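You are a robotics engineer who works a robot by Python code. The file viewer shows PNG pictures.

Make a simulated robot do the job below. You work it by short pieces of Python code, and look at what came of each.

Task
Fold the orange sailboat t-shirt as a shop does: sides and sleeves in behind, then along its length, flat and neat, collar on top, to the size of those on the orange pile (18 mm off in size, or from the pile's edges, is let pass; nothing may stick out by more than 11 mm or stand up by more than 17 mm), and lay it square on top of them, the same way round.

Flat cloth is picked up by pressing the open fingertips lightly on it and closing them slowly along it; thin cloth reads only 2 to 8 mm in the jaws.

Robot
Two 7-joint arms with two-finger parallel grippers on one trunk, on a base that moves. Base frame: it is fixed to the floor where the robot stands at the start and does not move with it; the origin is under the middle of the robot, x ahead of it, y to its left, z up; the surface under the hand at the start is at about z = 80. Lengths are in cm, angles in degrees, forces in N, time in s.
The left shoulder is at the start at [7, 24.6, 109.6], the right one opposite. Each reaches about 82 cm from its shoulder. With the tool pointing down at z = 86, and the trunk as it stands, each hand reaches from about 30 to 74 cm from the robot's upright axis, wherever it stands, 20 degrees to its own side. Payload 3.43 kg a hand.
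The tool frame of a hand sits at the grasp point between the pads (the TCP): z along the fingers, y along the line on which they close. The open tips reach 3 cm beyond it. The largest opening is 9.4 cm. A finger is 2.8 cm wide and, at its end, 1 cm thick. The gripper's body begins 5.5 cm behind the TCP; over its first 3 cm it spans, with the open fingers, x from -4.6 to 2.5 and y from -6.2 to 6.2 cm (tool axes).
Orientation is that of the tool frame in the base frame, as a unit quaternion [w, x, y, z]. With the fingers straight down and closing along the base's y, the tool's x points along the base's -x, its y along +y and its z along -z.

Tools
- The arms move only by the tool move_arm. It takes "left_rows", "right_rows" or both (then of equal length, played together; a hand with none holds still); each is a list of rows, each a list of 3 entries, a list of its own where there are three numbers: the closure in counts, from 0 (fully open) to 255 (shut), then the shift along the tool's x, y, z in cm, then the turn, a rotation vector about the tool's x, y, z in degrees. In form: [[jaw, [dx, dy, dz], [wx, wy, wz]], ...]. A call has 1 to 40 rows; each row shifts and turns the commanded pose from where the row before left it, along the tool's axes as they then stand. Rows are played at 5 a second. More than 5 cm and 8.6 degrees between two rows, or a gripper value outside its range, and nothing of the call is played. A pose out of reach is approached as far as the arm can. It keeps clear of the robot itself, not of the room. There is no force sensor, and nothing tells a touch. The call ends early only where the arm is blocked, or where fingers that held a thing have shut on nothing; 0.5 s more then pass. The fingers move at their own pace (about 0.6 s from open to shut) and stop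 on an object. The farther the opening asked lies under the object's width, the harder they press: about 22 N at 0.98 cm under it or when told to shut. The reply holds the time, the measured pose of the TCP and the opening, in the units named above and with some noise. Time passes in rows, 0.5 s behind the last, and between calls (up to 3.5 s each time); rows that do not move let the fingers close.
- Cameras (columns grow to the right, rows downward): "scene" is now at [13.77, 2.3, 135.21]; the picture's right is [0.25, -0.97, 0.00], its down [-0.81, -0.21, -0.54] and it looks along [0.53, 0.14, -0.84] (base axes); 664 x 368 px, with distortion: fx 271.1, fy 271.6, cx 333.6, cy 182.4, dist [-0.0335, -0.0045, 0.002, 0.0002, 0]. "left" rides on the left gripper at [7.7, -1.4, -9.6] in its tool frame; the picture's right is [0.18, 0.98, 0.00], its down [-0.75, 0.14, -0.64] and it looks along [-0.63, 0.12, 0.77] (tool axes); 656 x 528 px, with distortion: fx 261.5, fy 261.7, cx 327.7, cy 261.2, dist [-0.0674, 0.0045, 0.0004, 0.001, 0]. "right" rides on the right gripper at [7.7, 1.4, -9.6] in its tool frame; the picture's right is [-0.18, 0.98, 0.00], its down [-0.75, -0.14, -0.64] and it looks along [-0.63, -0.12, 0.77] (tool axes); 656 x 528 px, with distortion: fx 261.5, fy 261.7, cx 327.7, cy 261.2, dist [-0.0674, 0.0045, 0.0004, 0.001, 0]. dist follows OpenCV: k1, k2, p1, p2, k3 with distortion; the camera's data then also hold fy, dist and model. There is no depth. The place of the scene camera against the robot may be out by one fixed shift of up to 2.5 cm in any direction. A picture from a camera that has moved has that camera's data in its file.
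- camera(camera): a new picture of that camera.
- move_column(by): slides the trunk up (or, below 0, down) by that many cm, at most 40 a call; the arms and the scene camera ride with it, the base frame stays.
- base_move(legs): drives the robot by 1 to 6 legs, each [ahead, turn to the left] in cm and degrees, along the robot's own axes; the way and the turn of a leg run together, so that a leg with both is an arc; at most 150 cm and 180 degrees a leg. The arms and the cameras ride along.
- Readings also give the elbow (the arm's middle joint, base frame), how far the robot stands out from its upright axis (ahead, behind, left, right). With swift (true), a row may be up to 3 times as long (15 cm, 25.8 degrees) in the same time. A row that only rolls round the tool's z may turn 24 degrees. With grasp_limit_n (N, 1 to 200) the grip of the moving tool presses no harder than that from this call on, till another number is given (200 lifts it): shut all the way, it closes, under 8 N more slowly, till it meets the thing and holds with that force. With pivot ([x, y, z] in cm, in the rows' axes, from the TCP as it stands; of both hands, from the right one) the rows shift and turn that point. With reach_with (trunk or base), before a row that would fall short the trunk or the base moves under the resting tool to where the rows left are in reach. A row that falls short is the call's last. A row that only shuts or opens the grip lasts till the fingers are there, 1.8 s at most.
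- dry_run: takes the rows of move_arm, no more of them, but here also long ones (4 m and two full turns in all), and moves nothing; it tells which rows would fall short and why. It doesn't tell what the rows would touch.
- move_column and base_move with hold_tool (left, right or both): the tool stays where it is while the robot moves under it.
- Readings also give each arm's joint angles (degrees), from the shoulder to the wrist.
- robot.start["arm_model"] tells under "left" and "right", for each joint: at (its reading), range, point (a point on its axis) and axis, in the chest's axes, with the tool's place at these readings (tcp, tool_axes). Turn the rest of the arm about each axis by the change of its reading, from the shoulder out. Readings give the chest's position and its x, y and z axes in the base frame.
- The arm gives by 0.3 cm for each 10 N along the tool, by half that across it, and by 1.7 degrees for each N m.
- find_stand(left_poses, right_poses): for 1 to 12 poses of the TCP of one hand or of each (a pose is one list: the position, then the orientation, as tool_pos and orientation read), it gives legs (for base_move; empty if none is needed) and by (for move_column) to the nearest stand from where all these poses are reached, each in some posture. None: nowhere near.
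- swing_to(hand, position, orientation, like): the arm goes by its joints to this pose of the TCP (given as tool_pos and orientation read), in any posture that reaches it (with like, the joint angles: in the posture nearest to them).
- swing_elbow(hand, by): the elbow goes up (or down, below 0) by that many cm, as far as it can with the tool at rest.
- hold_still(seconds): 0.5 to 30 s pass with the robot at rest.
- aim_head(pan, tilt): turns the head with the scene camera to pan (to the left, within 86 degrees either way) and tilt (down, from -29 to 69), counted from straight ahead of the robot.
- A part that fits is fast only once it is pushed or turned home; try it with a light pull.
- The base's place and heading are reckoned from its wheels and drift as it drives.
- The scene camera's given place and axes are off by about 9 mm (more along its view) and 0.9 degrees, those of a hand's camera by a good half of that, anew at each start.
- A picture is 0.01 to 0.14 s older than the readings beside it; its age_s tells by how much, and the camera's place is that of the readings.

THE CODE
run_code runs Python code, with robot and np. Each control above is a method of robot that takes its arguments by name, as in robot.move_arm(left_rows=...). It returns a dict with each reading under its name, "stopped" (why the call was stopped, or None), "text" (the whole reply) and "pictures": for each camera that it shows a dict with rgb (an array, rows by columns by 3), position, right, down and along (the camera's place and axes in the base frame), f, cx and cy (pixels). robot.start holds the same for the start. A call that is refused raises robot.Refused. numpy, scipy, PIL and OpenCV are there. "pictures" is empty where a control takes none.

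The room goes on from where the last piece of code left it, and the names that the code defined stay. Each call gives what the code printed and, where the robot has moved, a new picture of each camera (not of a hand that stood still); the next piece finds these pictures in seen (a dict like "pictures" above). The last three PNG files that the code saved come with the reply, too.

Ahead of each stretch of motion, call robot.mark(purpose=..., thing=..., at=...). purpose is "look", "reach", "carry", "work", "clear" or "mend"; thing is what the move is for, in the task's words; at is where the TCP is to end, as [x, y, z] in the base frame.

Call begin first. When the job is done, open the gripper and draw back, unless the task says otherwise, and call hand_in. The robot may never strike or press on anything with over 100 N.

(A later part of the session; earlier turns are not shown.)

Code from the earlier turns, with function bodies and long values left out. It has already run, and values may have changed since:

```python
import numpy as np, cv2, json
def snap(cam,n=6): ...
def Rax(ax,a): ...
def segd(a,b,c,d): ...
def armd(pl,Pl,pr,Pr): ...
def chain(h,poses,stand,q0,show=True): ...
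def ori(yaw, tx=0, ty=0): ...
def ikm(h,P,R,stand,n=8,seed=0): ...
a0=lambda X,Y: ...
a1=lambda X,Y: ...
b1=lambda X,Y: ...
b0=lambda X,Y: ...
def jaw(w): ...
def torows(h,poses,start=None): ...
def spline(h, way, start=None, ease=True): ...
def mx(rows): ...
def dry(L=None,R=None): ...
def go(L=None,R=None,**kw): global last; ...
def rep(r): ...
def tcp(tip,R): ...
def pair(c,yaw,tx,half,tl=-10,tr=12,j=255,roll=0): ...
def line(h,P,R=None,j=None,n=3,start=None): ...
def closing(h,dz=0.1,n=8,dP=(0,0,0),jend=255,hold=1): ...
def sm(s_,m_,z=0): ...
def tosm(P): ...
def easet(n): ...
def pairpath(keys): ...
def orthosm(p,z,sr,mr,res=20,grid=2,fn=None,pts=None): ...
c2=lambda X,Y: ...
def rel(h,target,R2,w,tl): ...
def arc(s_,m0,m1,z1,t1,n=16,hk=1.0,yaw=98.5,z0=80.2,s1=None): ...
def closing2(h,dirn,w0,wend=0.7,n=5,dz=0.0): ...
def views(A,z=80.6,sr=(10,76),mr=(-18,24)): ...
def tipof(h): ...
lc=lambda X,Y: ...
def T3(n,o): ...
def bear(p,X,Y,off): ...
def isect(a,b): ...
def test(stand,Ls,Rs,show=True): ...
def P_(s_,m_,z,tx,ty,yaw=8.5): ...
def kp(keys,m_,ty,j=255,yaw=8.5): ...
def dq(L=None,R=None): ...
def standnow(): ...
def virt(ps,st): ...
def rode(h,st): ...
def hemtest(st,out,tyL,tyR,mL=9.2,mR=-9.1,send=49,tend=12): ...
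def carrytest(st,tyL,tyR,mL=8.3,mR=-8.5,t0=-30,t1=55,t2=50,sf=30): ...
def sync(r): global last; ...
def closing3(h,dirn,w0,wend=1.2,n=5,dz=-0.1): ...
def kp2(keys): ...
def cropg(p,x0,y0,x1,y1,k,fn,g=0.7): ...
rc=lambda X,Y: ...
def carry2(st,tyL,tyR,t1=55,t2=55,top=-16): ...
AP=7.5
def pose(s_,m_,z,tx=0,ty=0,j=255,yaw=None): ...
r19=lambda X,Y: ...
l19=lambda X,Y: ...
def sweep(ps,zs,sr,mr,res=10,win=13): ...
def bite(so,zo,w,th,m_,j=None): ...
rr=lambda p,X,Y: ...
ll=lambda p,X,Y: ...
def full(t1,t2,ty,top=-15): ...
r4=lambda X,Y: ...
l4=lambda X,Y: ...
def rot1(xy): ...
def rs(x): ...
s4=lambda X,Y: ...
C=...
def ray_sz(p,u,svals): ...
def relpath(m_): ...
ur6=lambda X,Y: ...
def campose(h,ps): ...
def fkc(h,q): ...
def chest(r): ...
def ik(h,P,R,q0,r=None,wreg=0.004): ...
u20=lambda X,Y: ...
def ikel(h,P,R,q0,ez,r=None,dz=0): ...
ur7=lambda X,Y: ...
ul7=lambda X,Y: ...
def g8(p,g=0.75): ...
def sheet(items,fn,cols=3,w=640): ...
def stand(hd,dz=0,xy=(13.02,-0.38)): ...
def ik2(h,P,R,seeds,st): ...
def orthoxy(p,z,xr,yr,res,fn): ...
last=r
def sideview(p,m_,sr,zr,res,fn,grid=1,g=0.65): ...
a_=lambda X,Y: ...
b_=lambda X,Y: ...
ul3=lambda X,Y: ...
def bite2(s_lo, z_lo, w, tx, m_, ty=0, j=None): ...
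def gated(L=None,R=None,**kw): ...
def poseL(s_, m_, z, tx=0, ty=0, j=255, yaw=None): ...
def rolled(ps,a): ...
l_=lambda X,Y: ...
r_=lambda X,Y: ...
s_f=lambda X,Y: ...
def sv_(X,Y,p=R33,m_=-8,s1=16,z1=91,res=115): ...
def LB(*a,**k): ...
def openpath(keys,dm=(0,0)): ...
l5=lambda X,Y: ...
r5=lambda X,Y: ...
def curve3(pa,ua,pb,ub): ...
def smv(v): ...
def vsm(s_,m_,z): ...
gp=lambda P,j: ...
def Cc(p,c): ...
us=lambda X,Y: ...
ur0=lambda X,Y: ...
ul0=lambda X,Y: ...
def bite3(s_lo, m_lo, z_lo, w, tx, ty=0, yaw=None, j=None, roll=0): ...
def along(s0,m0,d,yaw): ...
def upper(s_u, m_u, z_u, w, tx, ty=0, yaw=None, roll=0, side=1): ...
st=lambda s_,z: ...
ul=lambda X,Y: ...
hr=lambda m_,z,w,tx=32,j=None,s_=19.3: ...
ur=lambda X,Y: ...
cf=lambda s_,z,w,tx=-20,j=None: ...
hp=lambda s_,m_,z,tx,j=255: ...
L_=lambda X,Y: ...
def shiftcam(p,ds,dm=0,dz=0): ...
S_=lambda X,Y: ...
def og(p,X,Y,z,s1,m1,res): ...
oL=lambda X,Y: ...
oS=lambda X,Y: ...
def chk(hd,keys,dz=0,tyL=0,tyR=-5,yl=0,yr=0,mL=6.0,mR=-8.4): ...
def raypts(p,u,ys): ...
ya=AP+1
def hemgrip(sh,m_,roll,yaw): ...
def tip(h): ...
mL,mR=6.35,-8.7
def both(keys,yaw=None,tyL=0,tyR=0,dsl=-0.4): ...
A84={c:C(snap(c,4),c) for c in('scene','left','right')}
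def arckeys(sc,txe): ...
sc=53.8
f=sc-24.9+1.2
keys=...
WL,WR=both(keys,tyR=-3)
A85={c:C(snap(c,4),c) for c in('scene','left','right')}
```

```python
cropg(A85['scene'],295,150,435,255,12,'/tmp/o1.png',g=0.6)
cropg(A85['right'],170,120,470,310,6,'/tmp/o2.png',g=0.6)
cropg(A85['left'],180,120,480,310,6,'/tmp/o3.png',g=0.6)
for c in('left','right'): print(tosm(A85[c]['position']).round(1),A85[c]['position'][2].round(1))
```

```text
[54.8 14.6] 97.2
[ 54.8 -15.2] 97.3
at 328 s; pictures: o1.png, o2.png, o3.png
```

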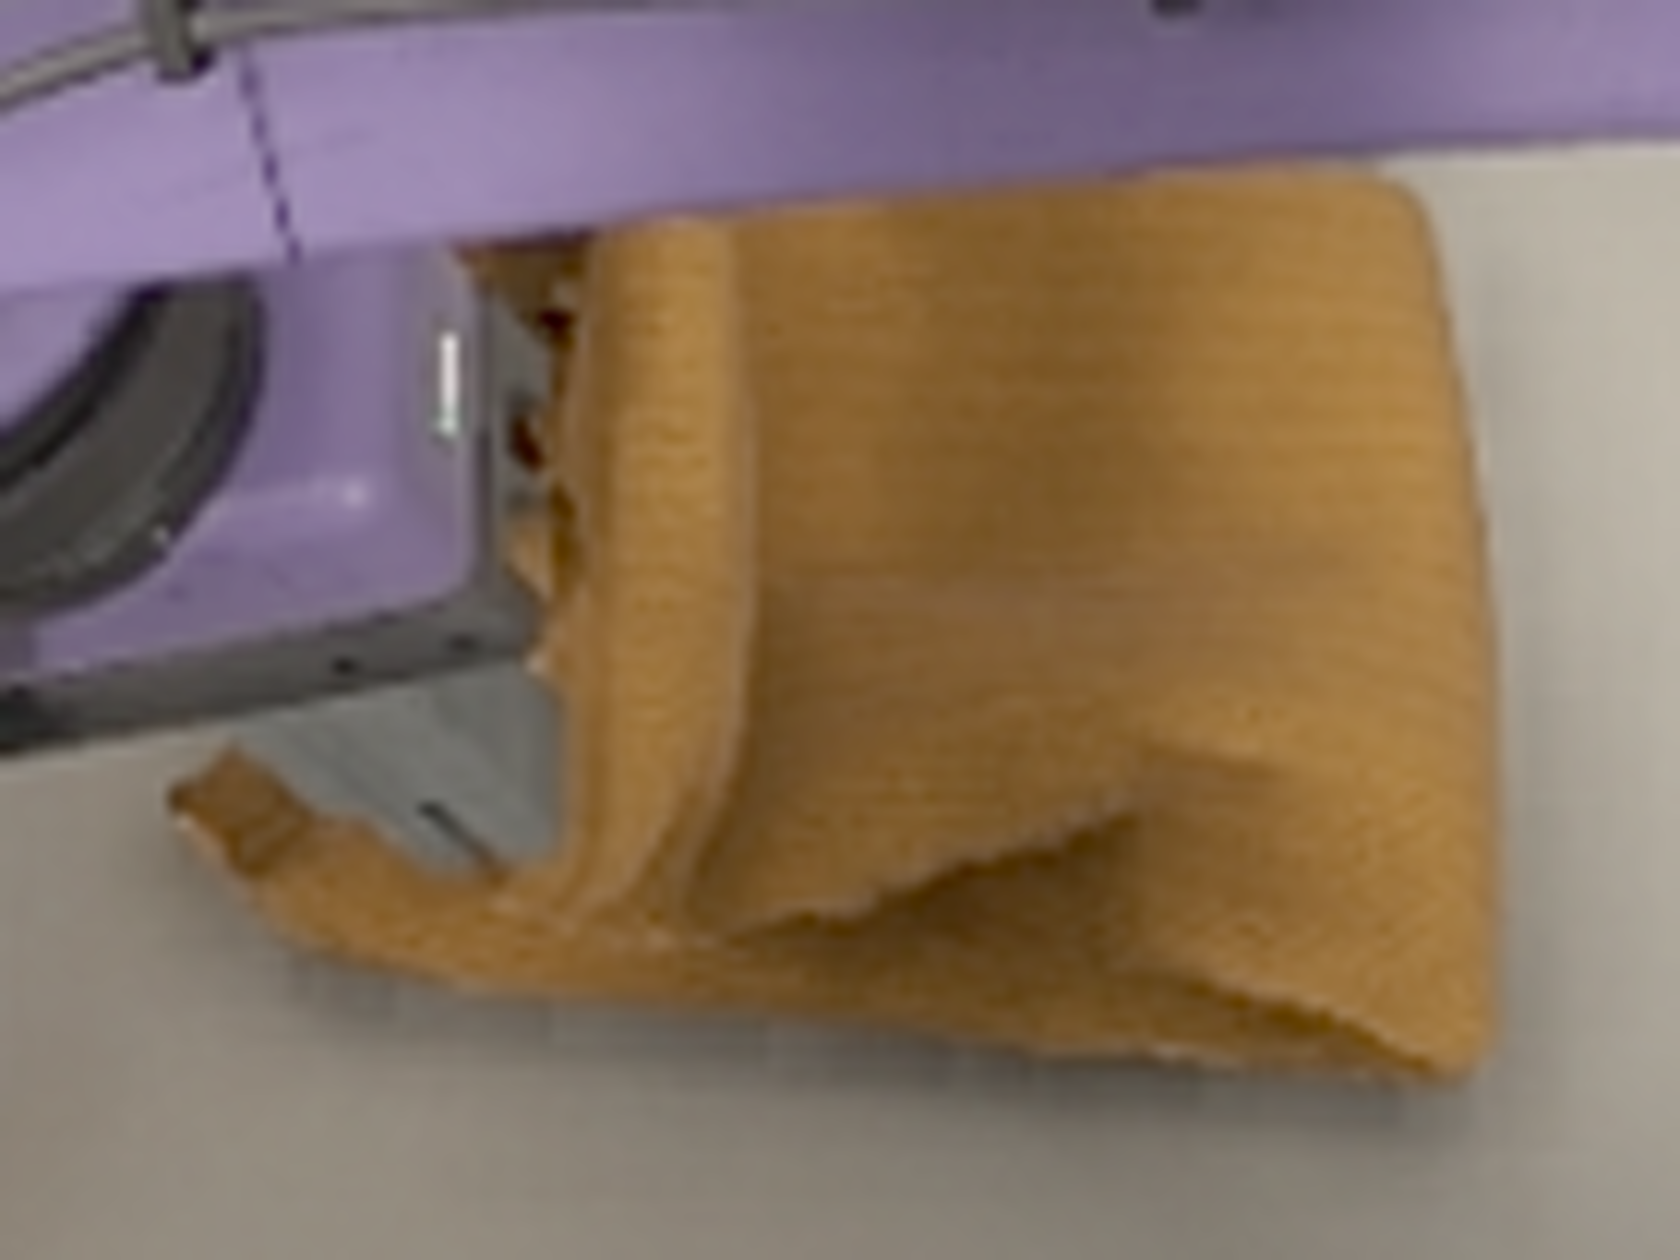

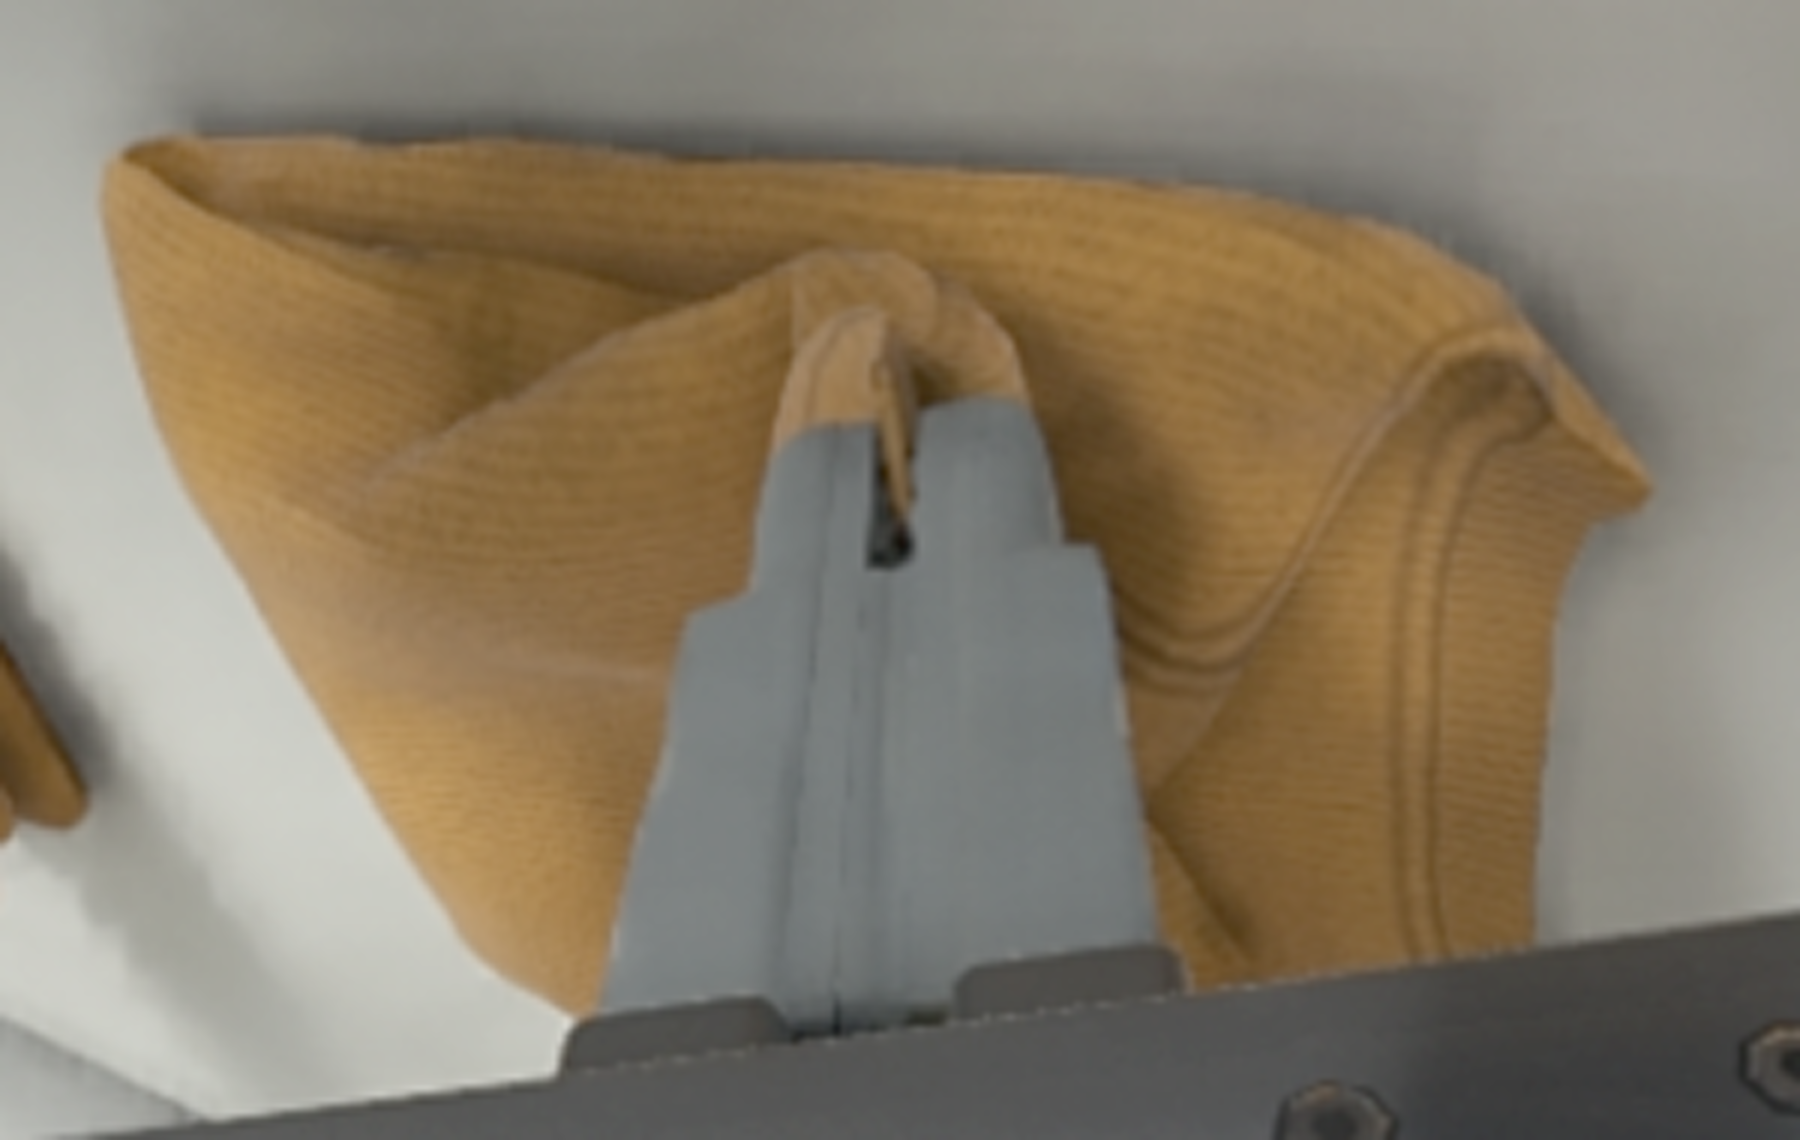

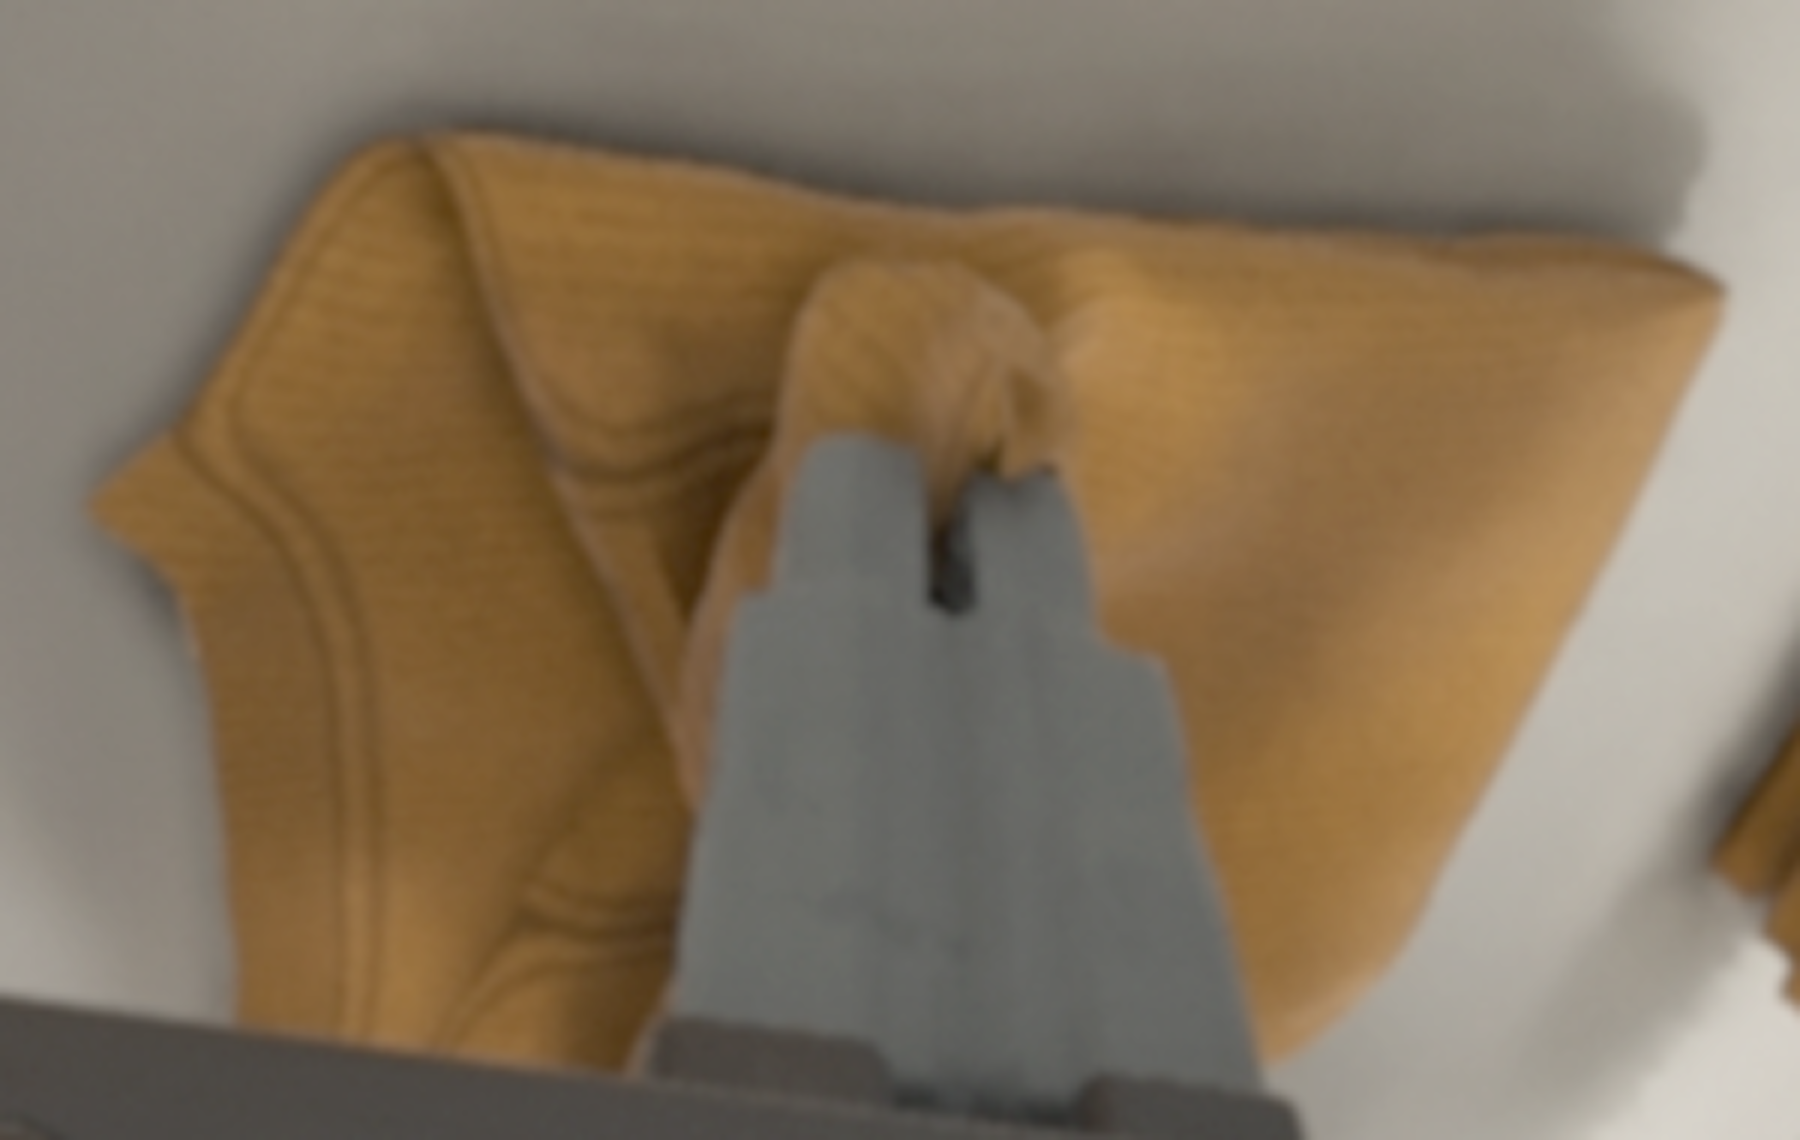

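```python
WL,WR=both([(3,49.8,85.3,32,1.4),(7,50.5,83.0,37,1.4)],tyR=-3)
robot.mark(purpose='work',thing='hem of the orange sailboat t-shirt (fold along its length)',at=WL[-1][0].tolist())
r=gated(WL,WR)
A86={c:C(snap(c,4),c) for c in('scene','left','right')}
cropg(A86['scene'],295,150,435,255,12,'/tmp/o1.png',g=0.6)
cropg(A86['right'],170,120,470,310,6,'/tmp/o2.png',g=0.6)
cropg(A86['left'],180,120,480,310,6,'/tmp/o3.png',g=0.6)
for c in('left','right'): print(tosm(A86[c]['position']).round(1),A86[c]['position'][2].round(1))
```

```text
every row is in reach {'left': (np.float64(1.09), np.float64(2.18)), 'right': (np.float64(1.09), np.float64(2.18))}
t 331.9 stopped None chest [13.03, -0.37, 109.6]
left [64.09  8.14 85.31] off [ 0.07  0.05 -0.09] [ 0.1 -0.   0.1] w 0.25 q [73.5, 56.0, 94.7, 107.0, -65.2, -60.6, -108.1] elbow [40.9, 44.9, 104.5]
right [48.94  6.49 85.33] off [ 0.05 -0.   -0.06] [ 0.4 -0.2  0.2] w 0.22 q [96.9, -20.9, 70.2, 79.4, -35.8, -134.0, 134.0] elbow [45.2, -14.1, 111.7]
[59.2 14.6] 92.0
[ 59.1 -15.4] 92.1
at 333 s; pictures: scene, right, left, o1.png, o2.png, o3.png
```

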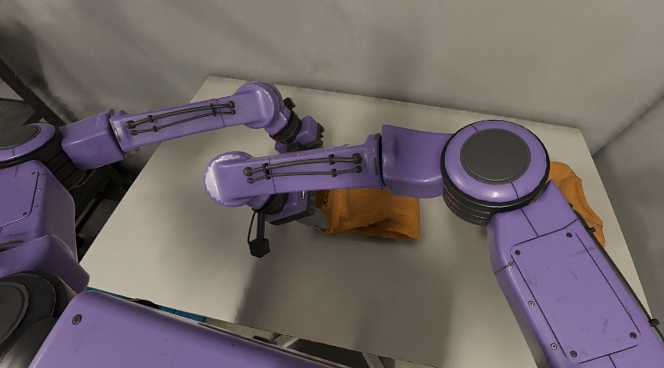

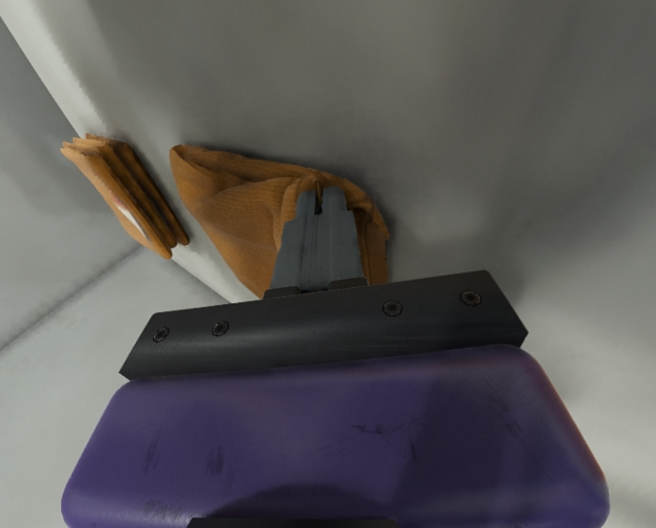

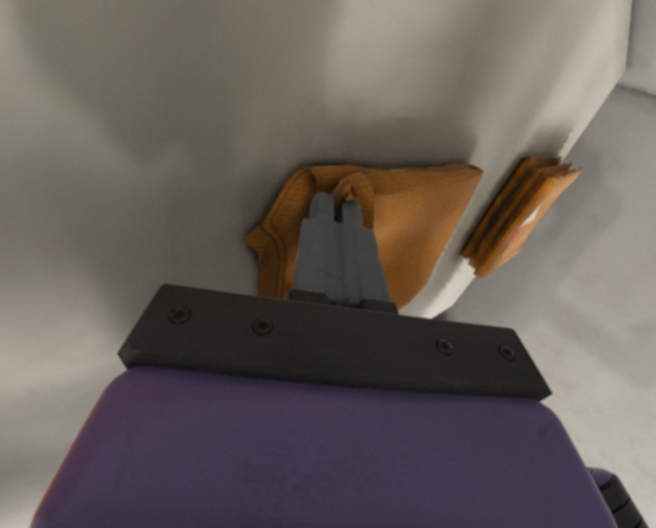

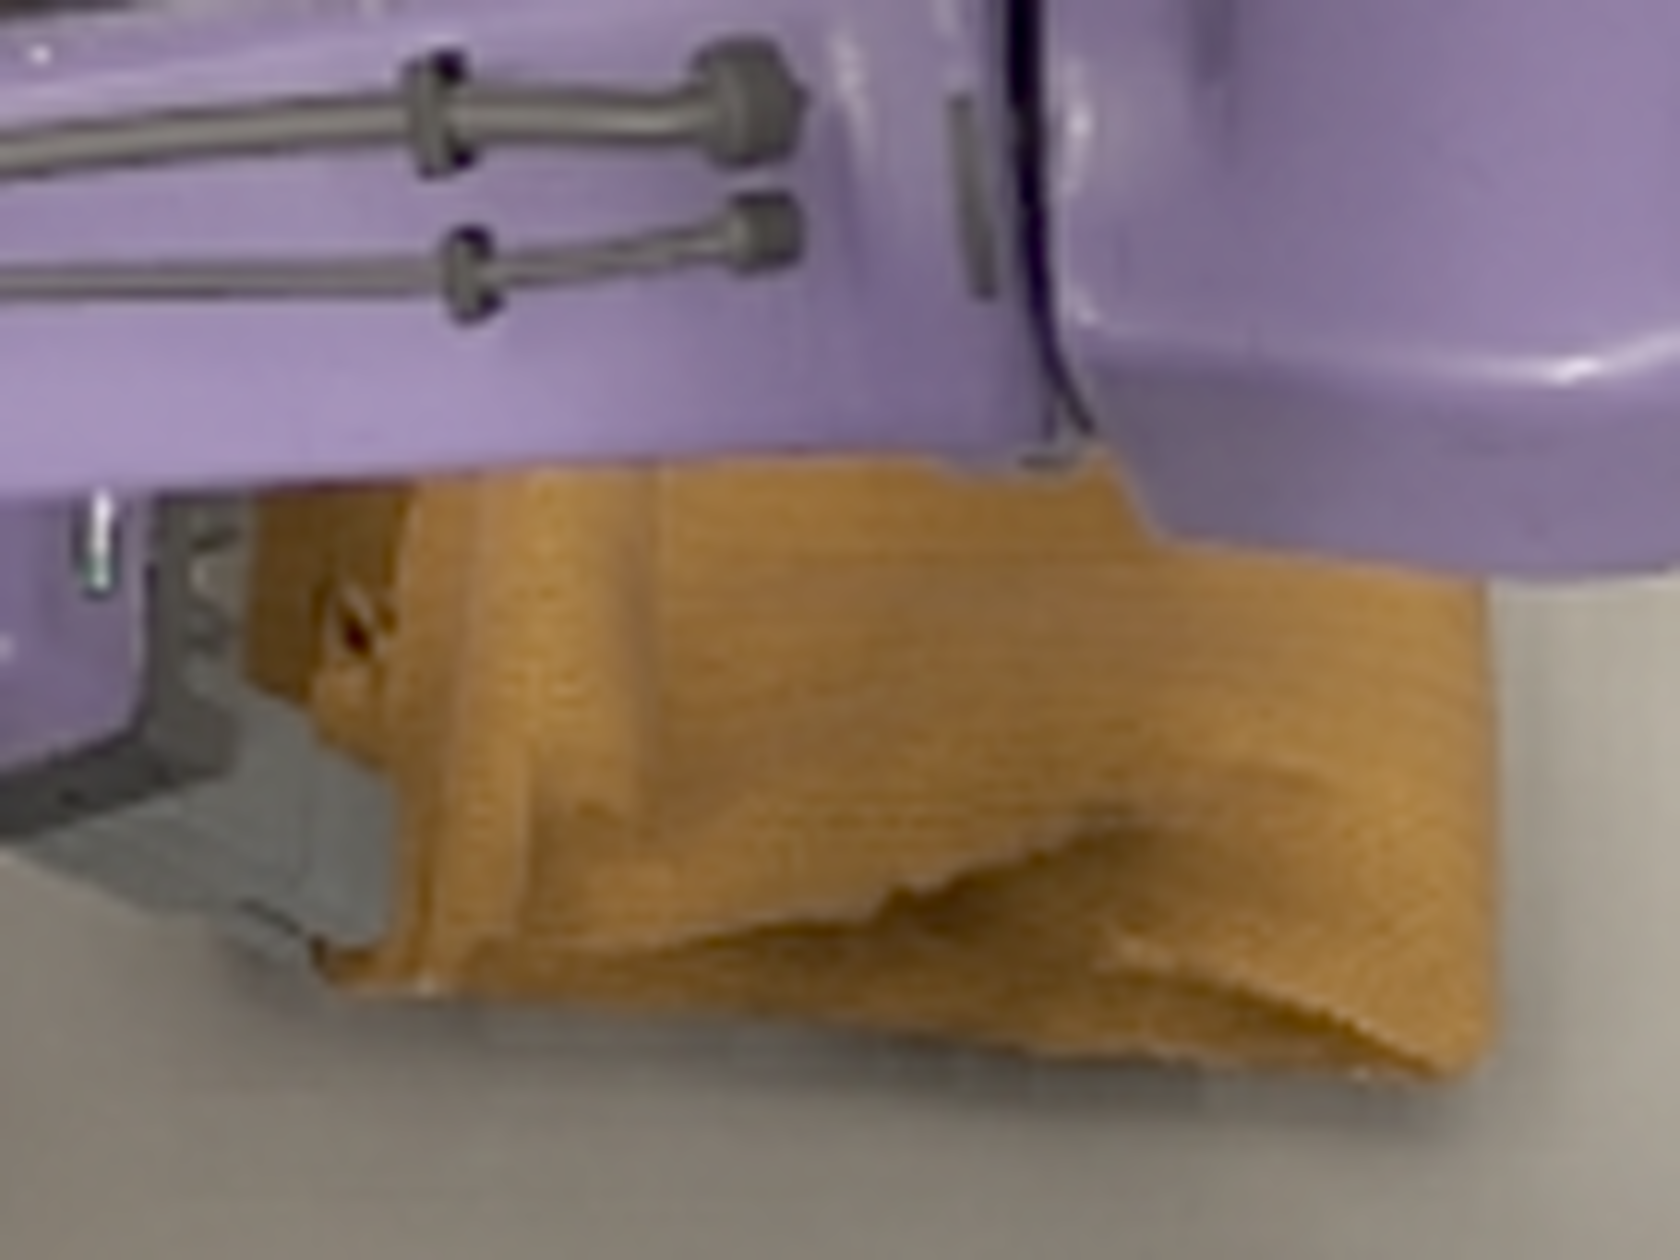

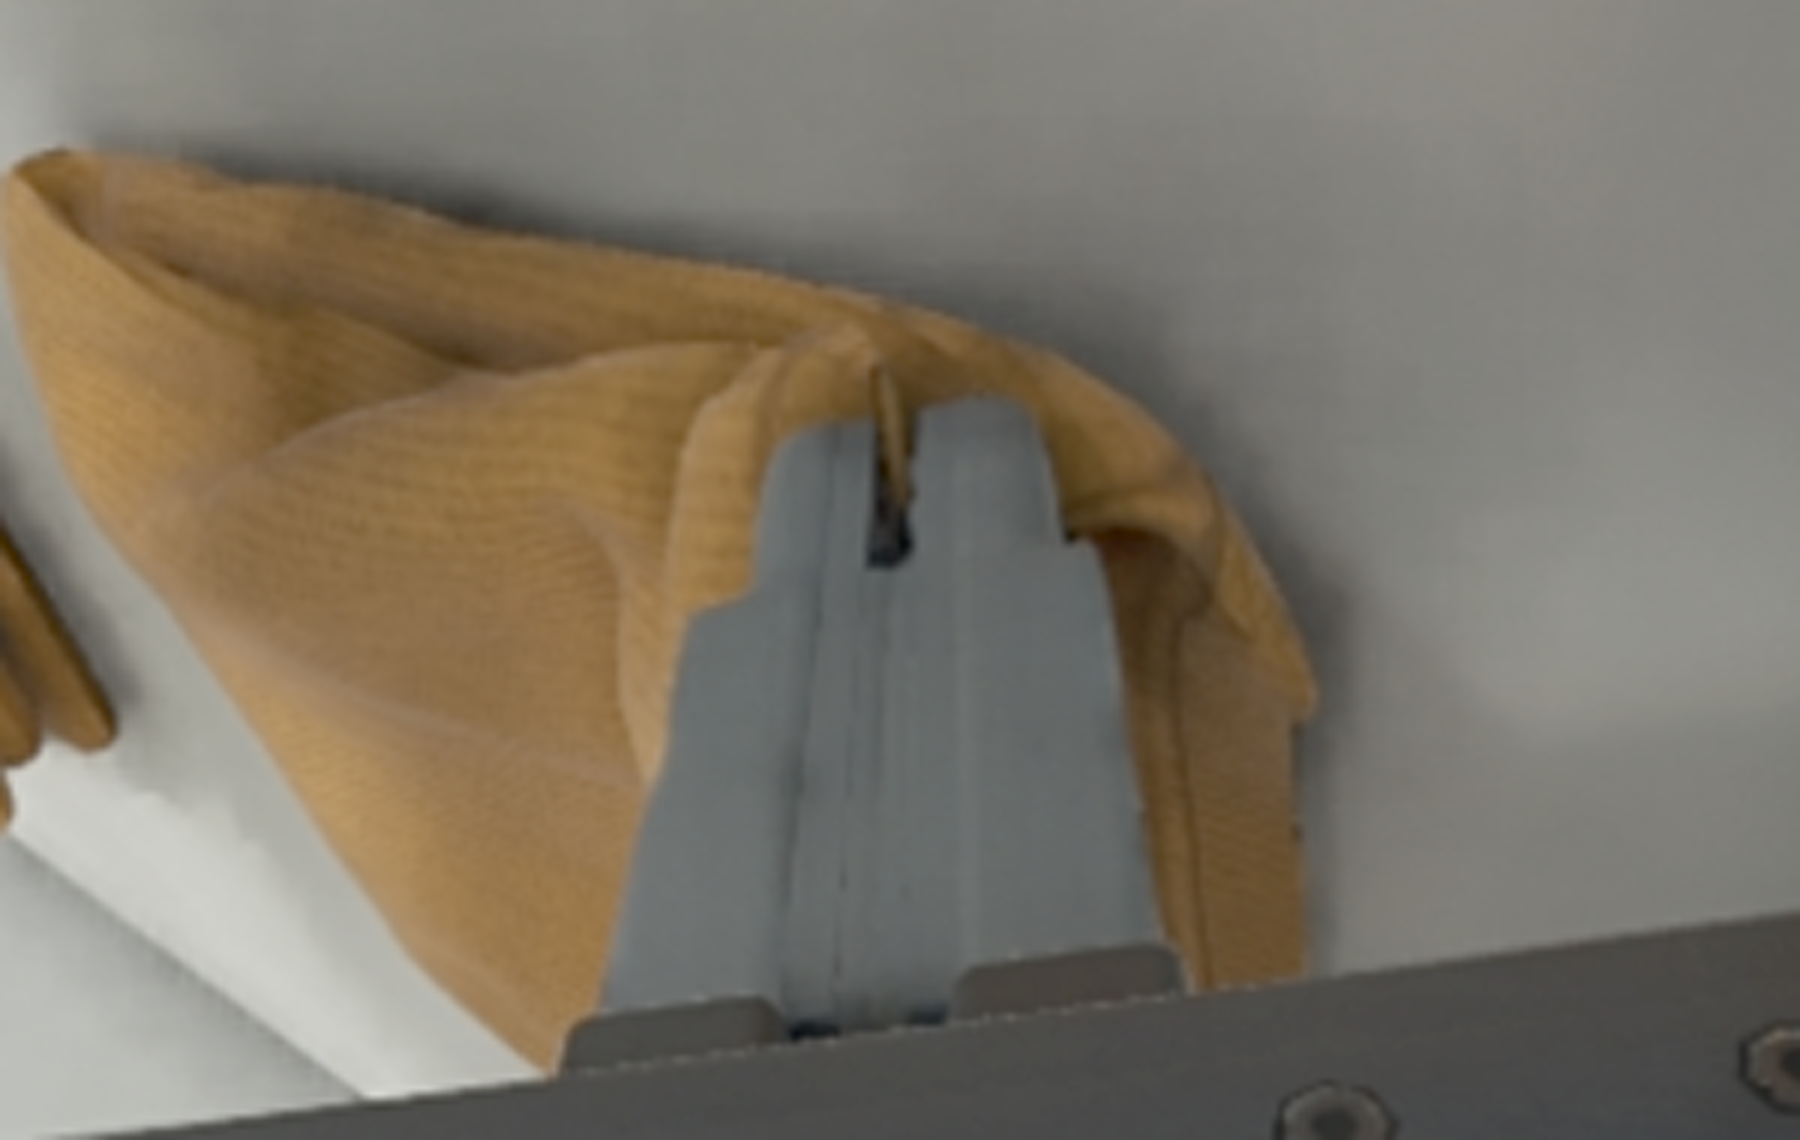

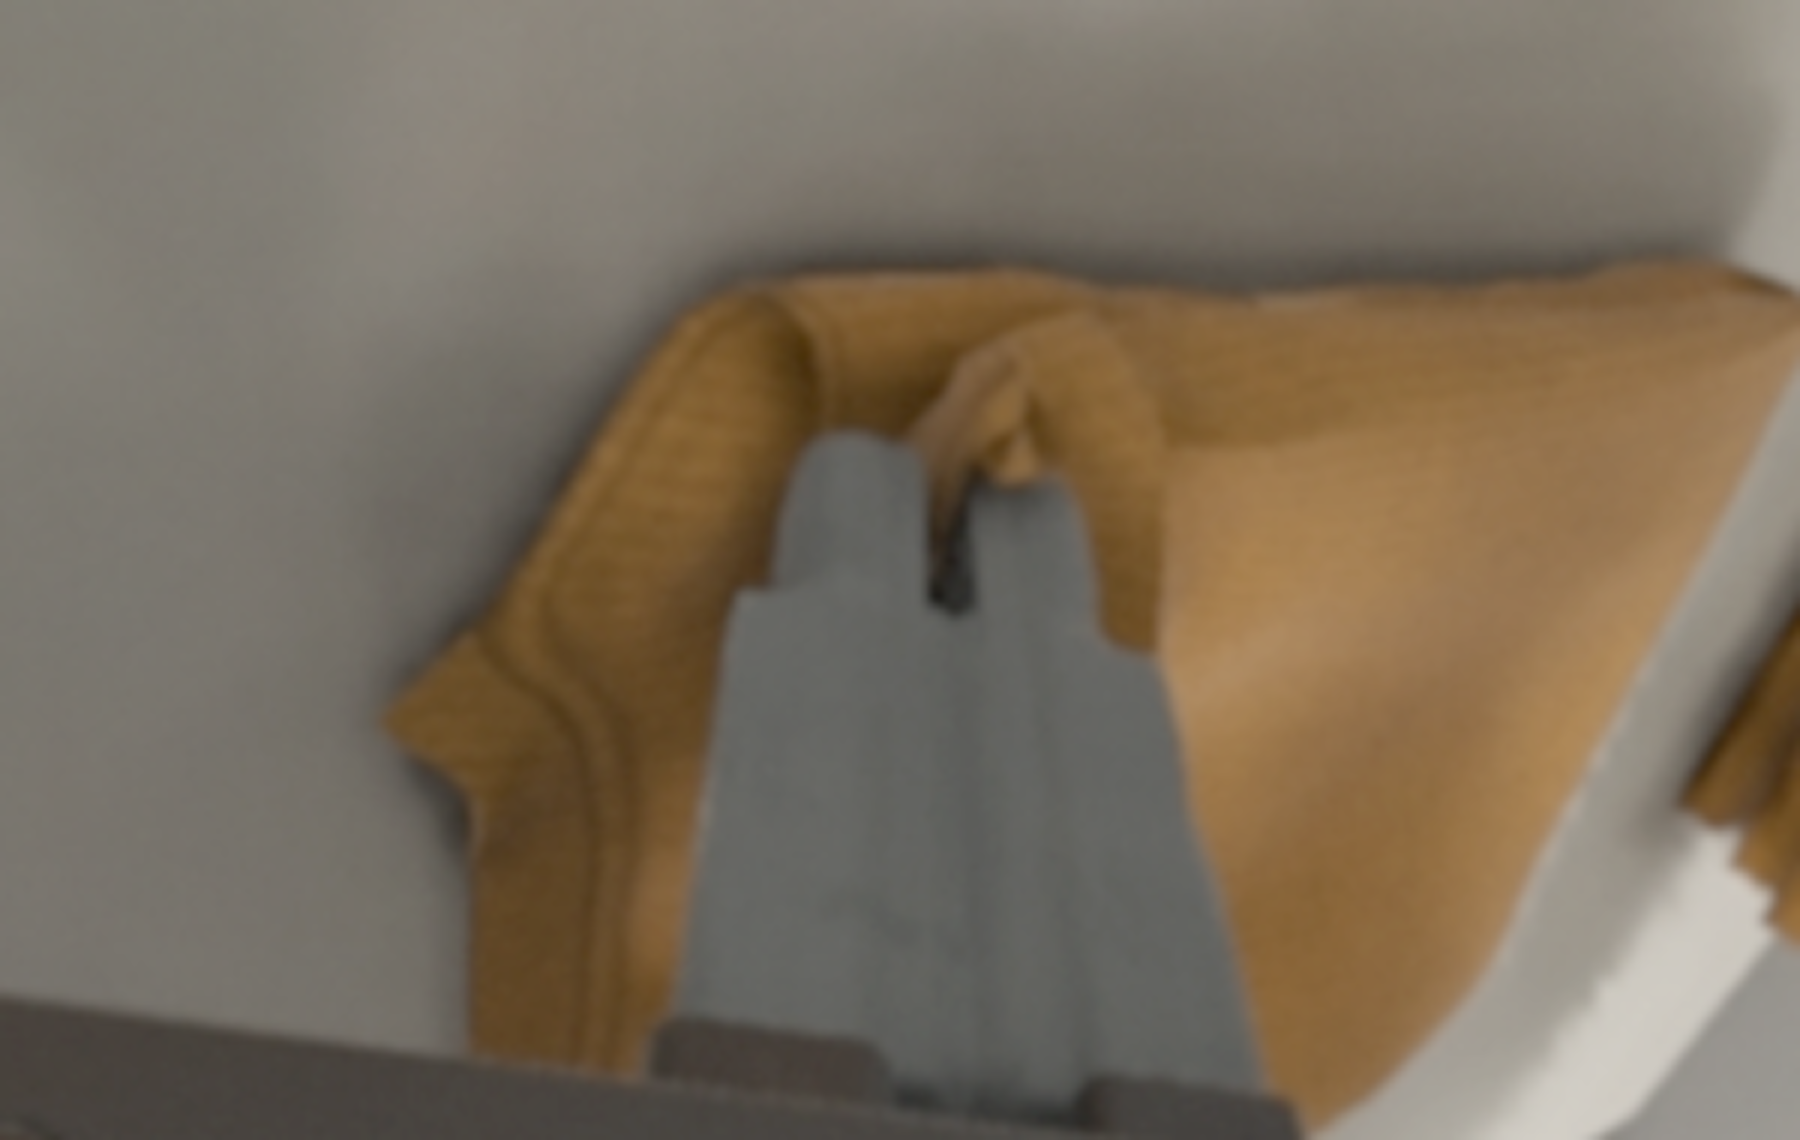

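```python
WL,WR=both([(3,49.6,82.9,37,1.4)],tyR=-3)
def rel(h,W,m_,ds):
    f=poseL if h=='left' else pose; ty=0 if h=='left' else -3
    W+=spline(h,[(3,*f(49.6+ds,m_,83.3,36,ty,jaw(2.0),ya))],start=W[-1],ease=False)
    W+=spline(h,[(3,*f(52.0+ds,m_,85.5,28,ty,jaw(3),ya)),(7,*f(51.5+ds,m_,88.0,11,ty,jaw(4),ya))],start=W[-1])
    return W
WL=rel('left',WL,mL+1.4,-0.4); WR=rel('right',WR,mR+1.4,0)
robot.mark(purpose='clear',thing='hem of the orange sailboat t-shirt',at=WL[-1][0].tolist())
r=gated(WL,WR)
A87={c:C(snap(c,5),c) for c in('scene','left','right')}
orthosm(A87['left'],81.8,(24,60),(-12,14),res=36,grid=1,fn='/tmp/o1.png')
orthosm(A87['right'],81.8,(24,60),(-14,12),res=36,grid=1,fn='/tmp/o2.png')
cropg(A87['scene'],295,150,435,255,12,'/tmp/o3.png',g=0.6)
for c in('left','right'): print(tosm(A87[c]['position']).round(1),A87[c]['position'][2].round(1))
```

```text
every row is in reach {'left': (np.float64(1.35), np.float64(5.56)), 'right': (np.float64(1.35), np.float64(5.56))}
t 336.0 stopped None chest [13.02, -0.34, 109.49]
left [64.12  7.91 90.82] off [ 0.05  0.05 -0.12] [-0.3 -0.1  0.3] w 4.03 q [92.7, 43.4, 86.7, 102.8, -57.3, -92.5, -81.1] elbow [45.7, 40.0, 110.4]
right [49.01  6.29 90.92] off [ 0.07  0.02 -0.02] [-0.1 -0.2  0.2] w 3.95 q [92.4, -0.9, 88.3, 98.0, -49.3, -122.8, 128.5] elbow [47.5, -23.8, 110.6]
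[55.4 14.7] 99.9
[ 55.3 -15.2] 100.0
at 336 s; pictures: scene, right, left, o1.png, o2.png, o3.png
```

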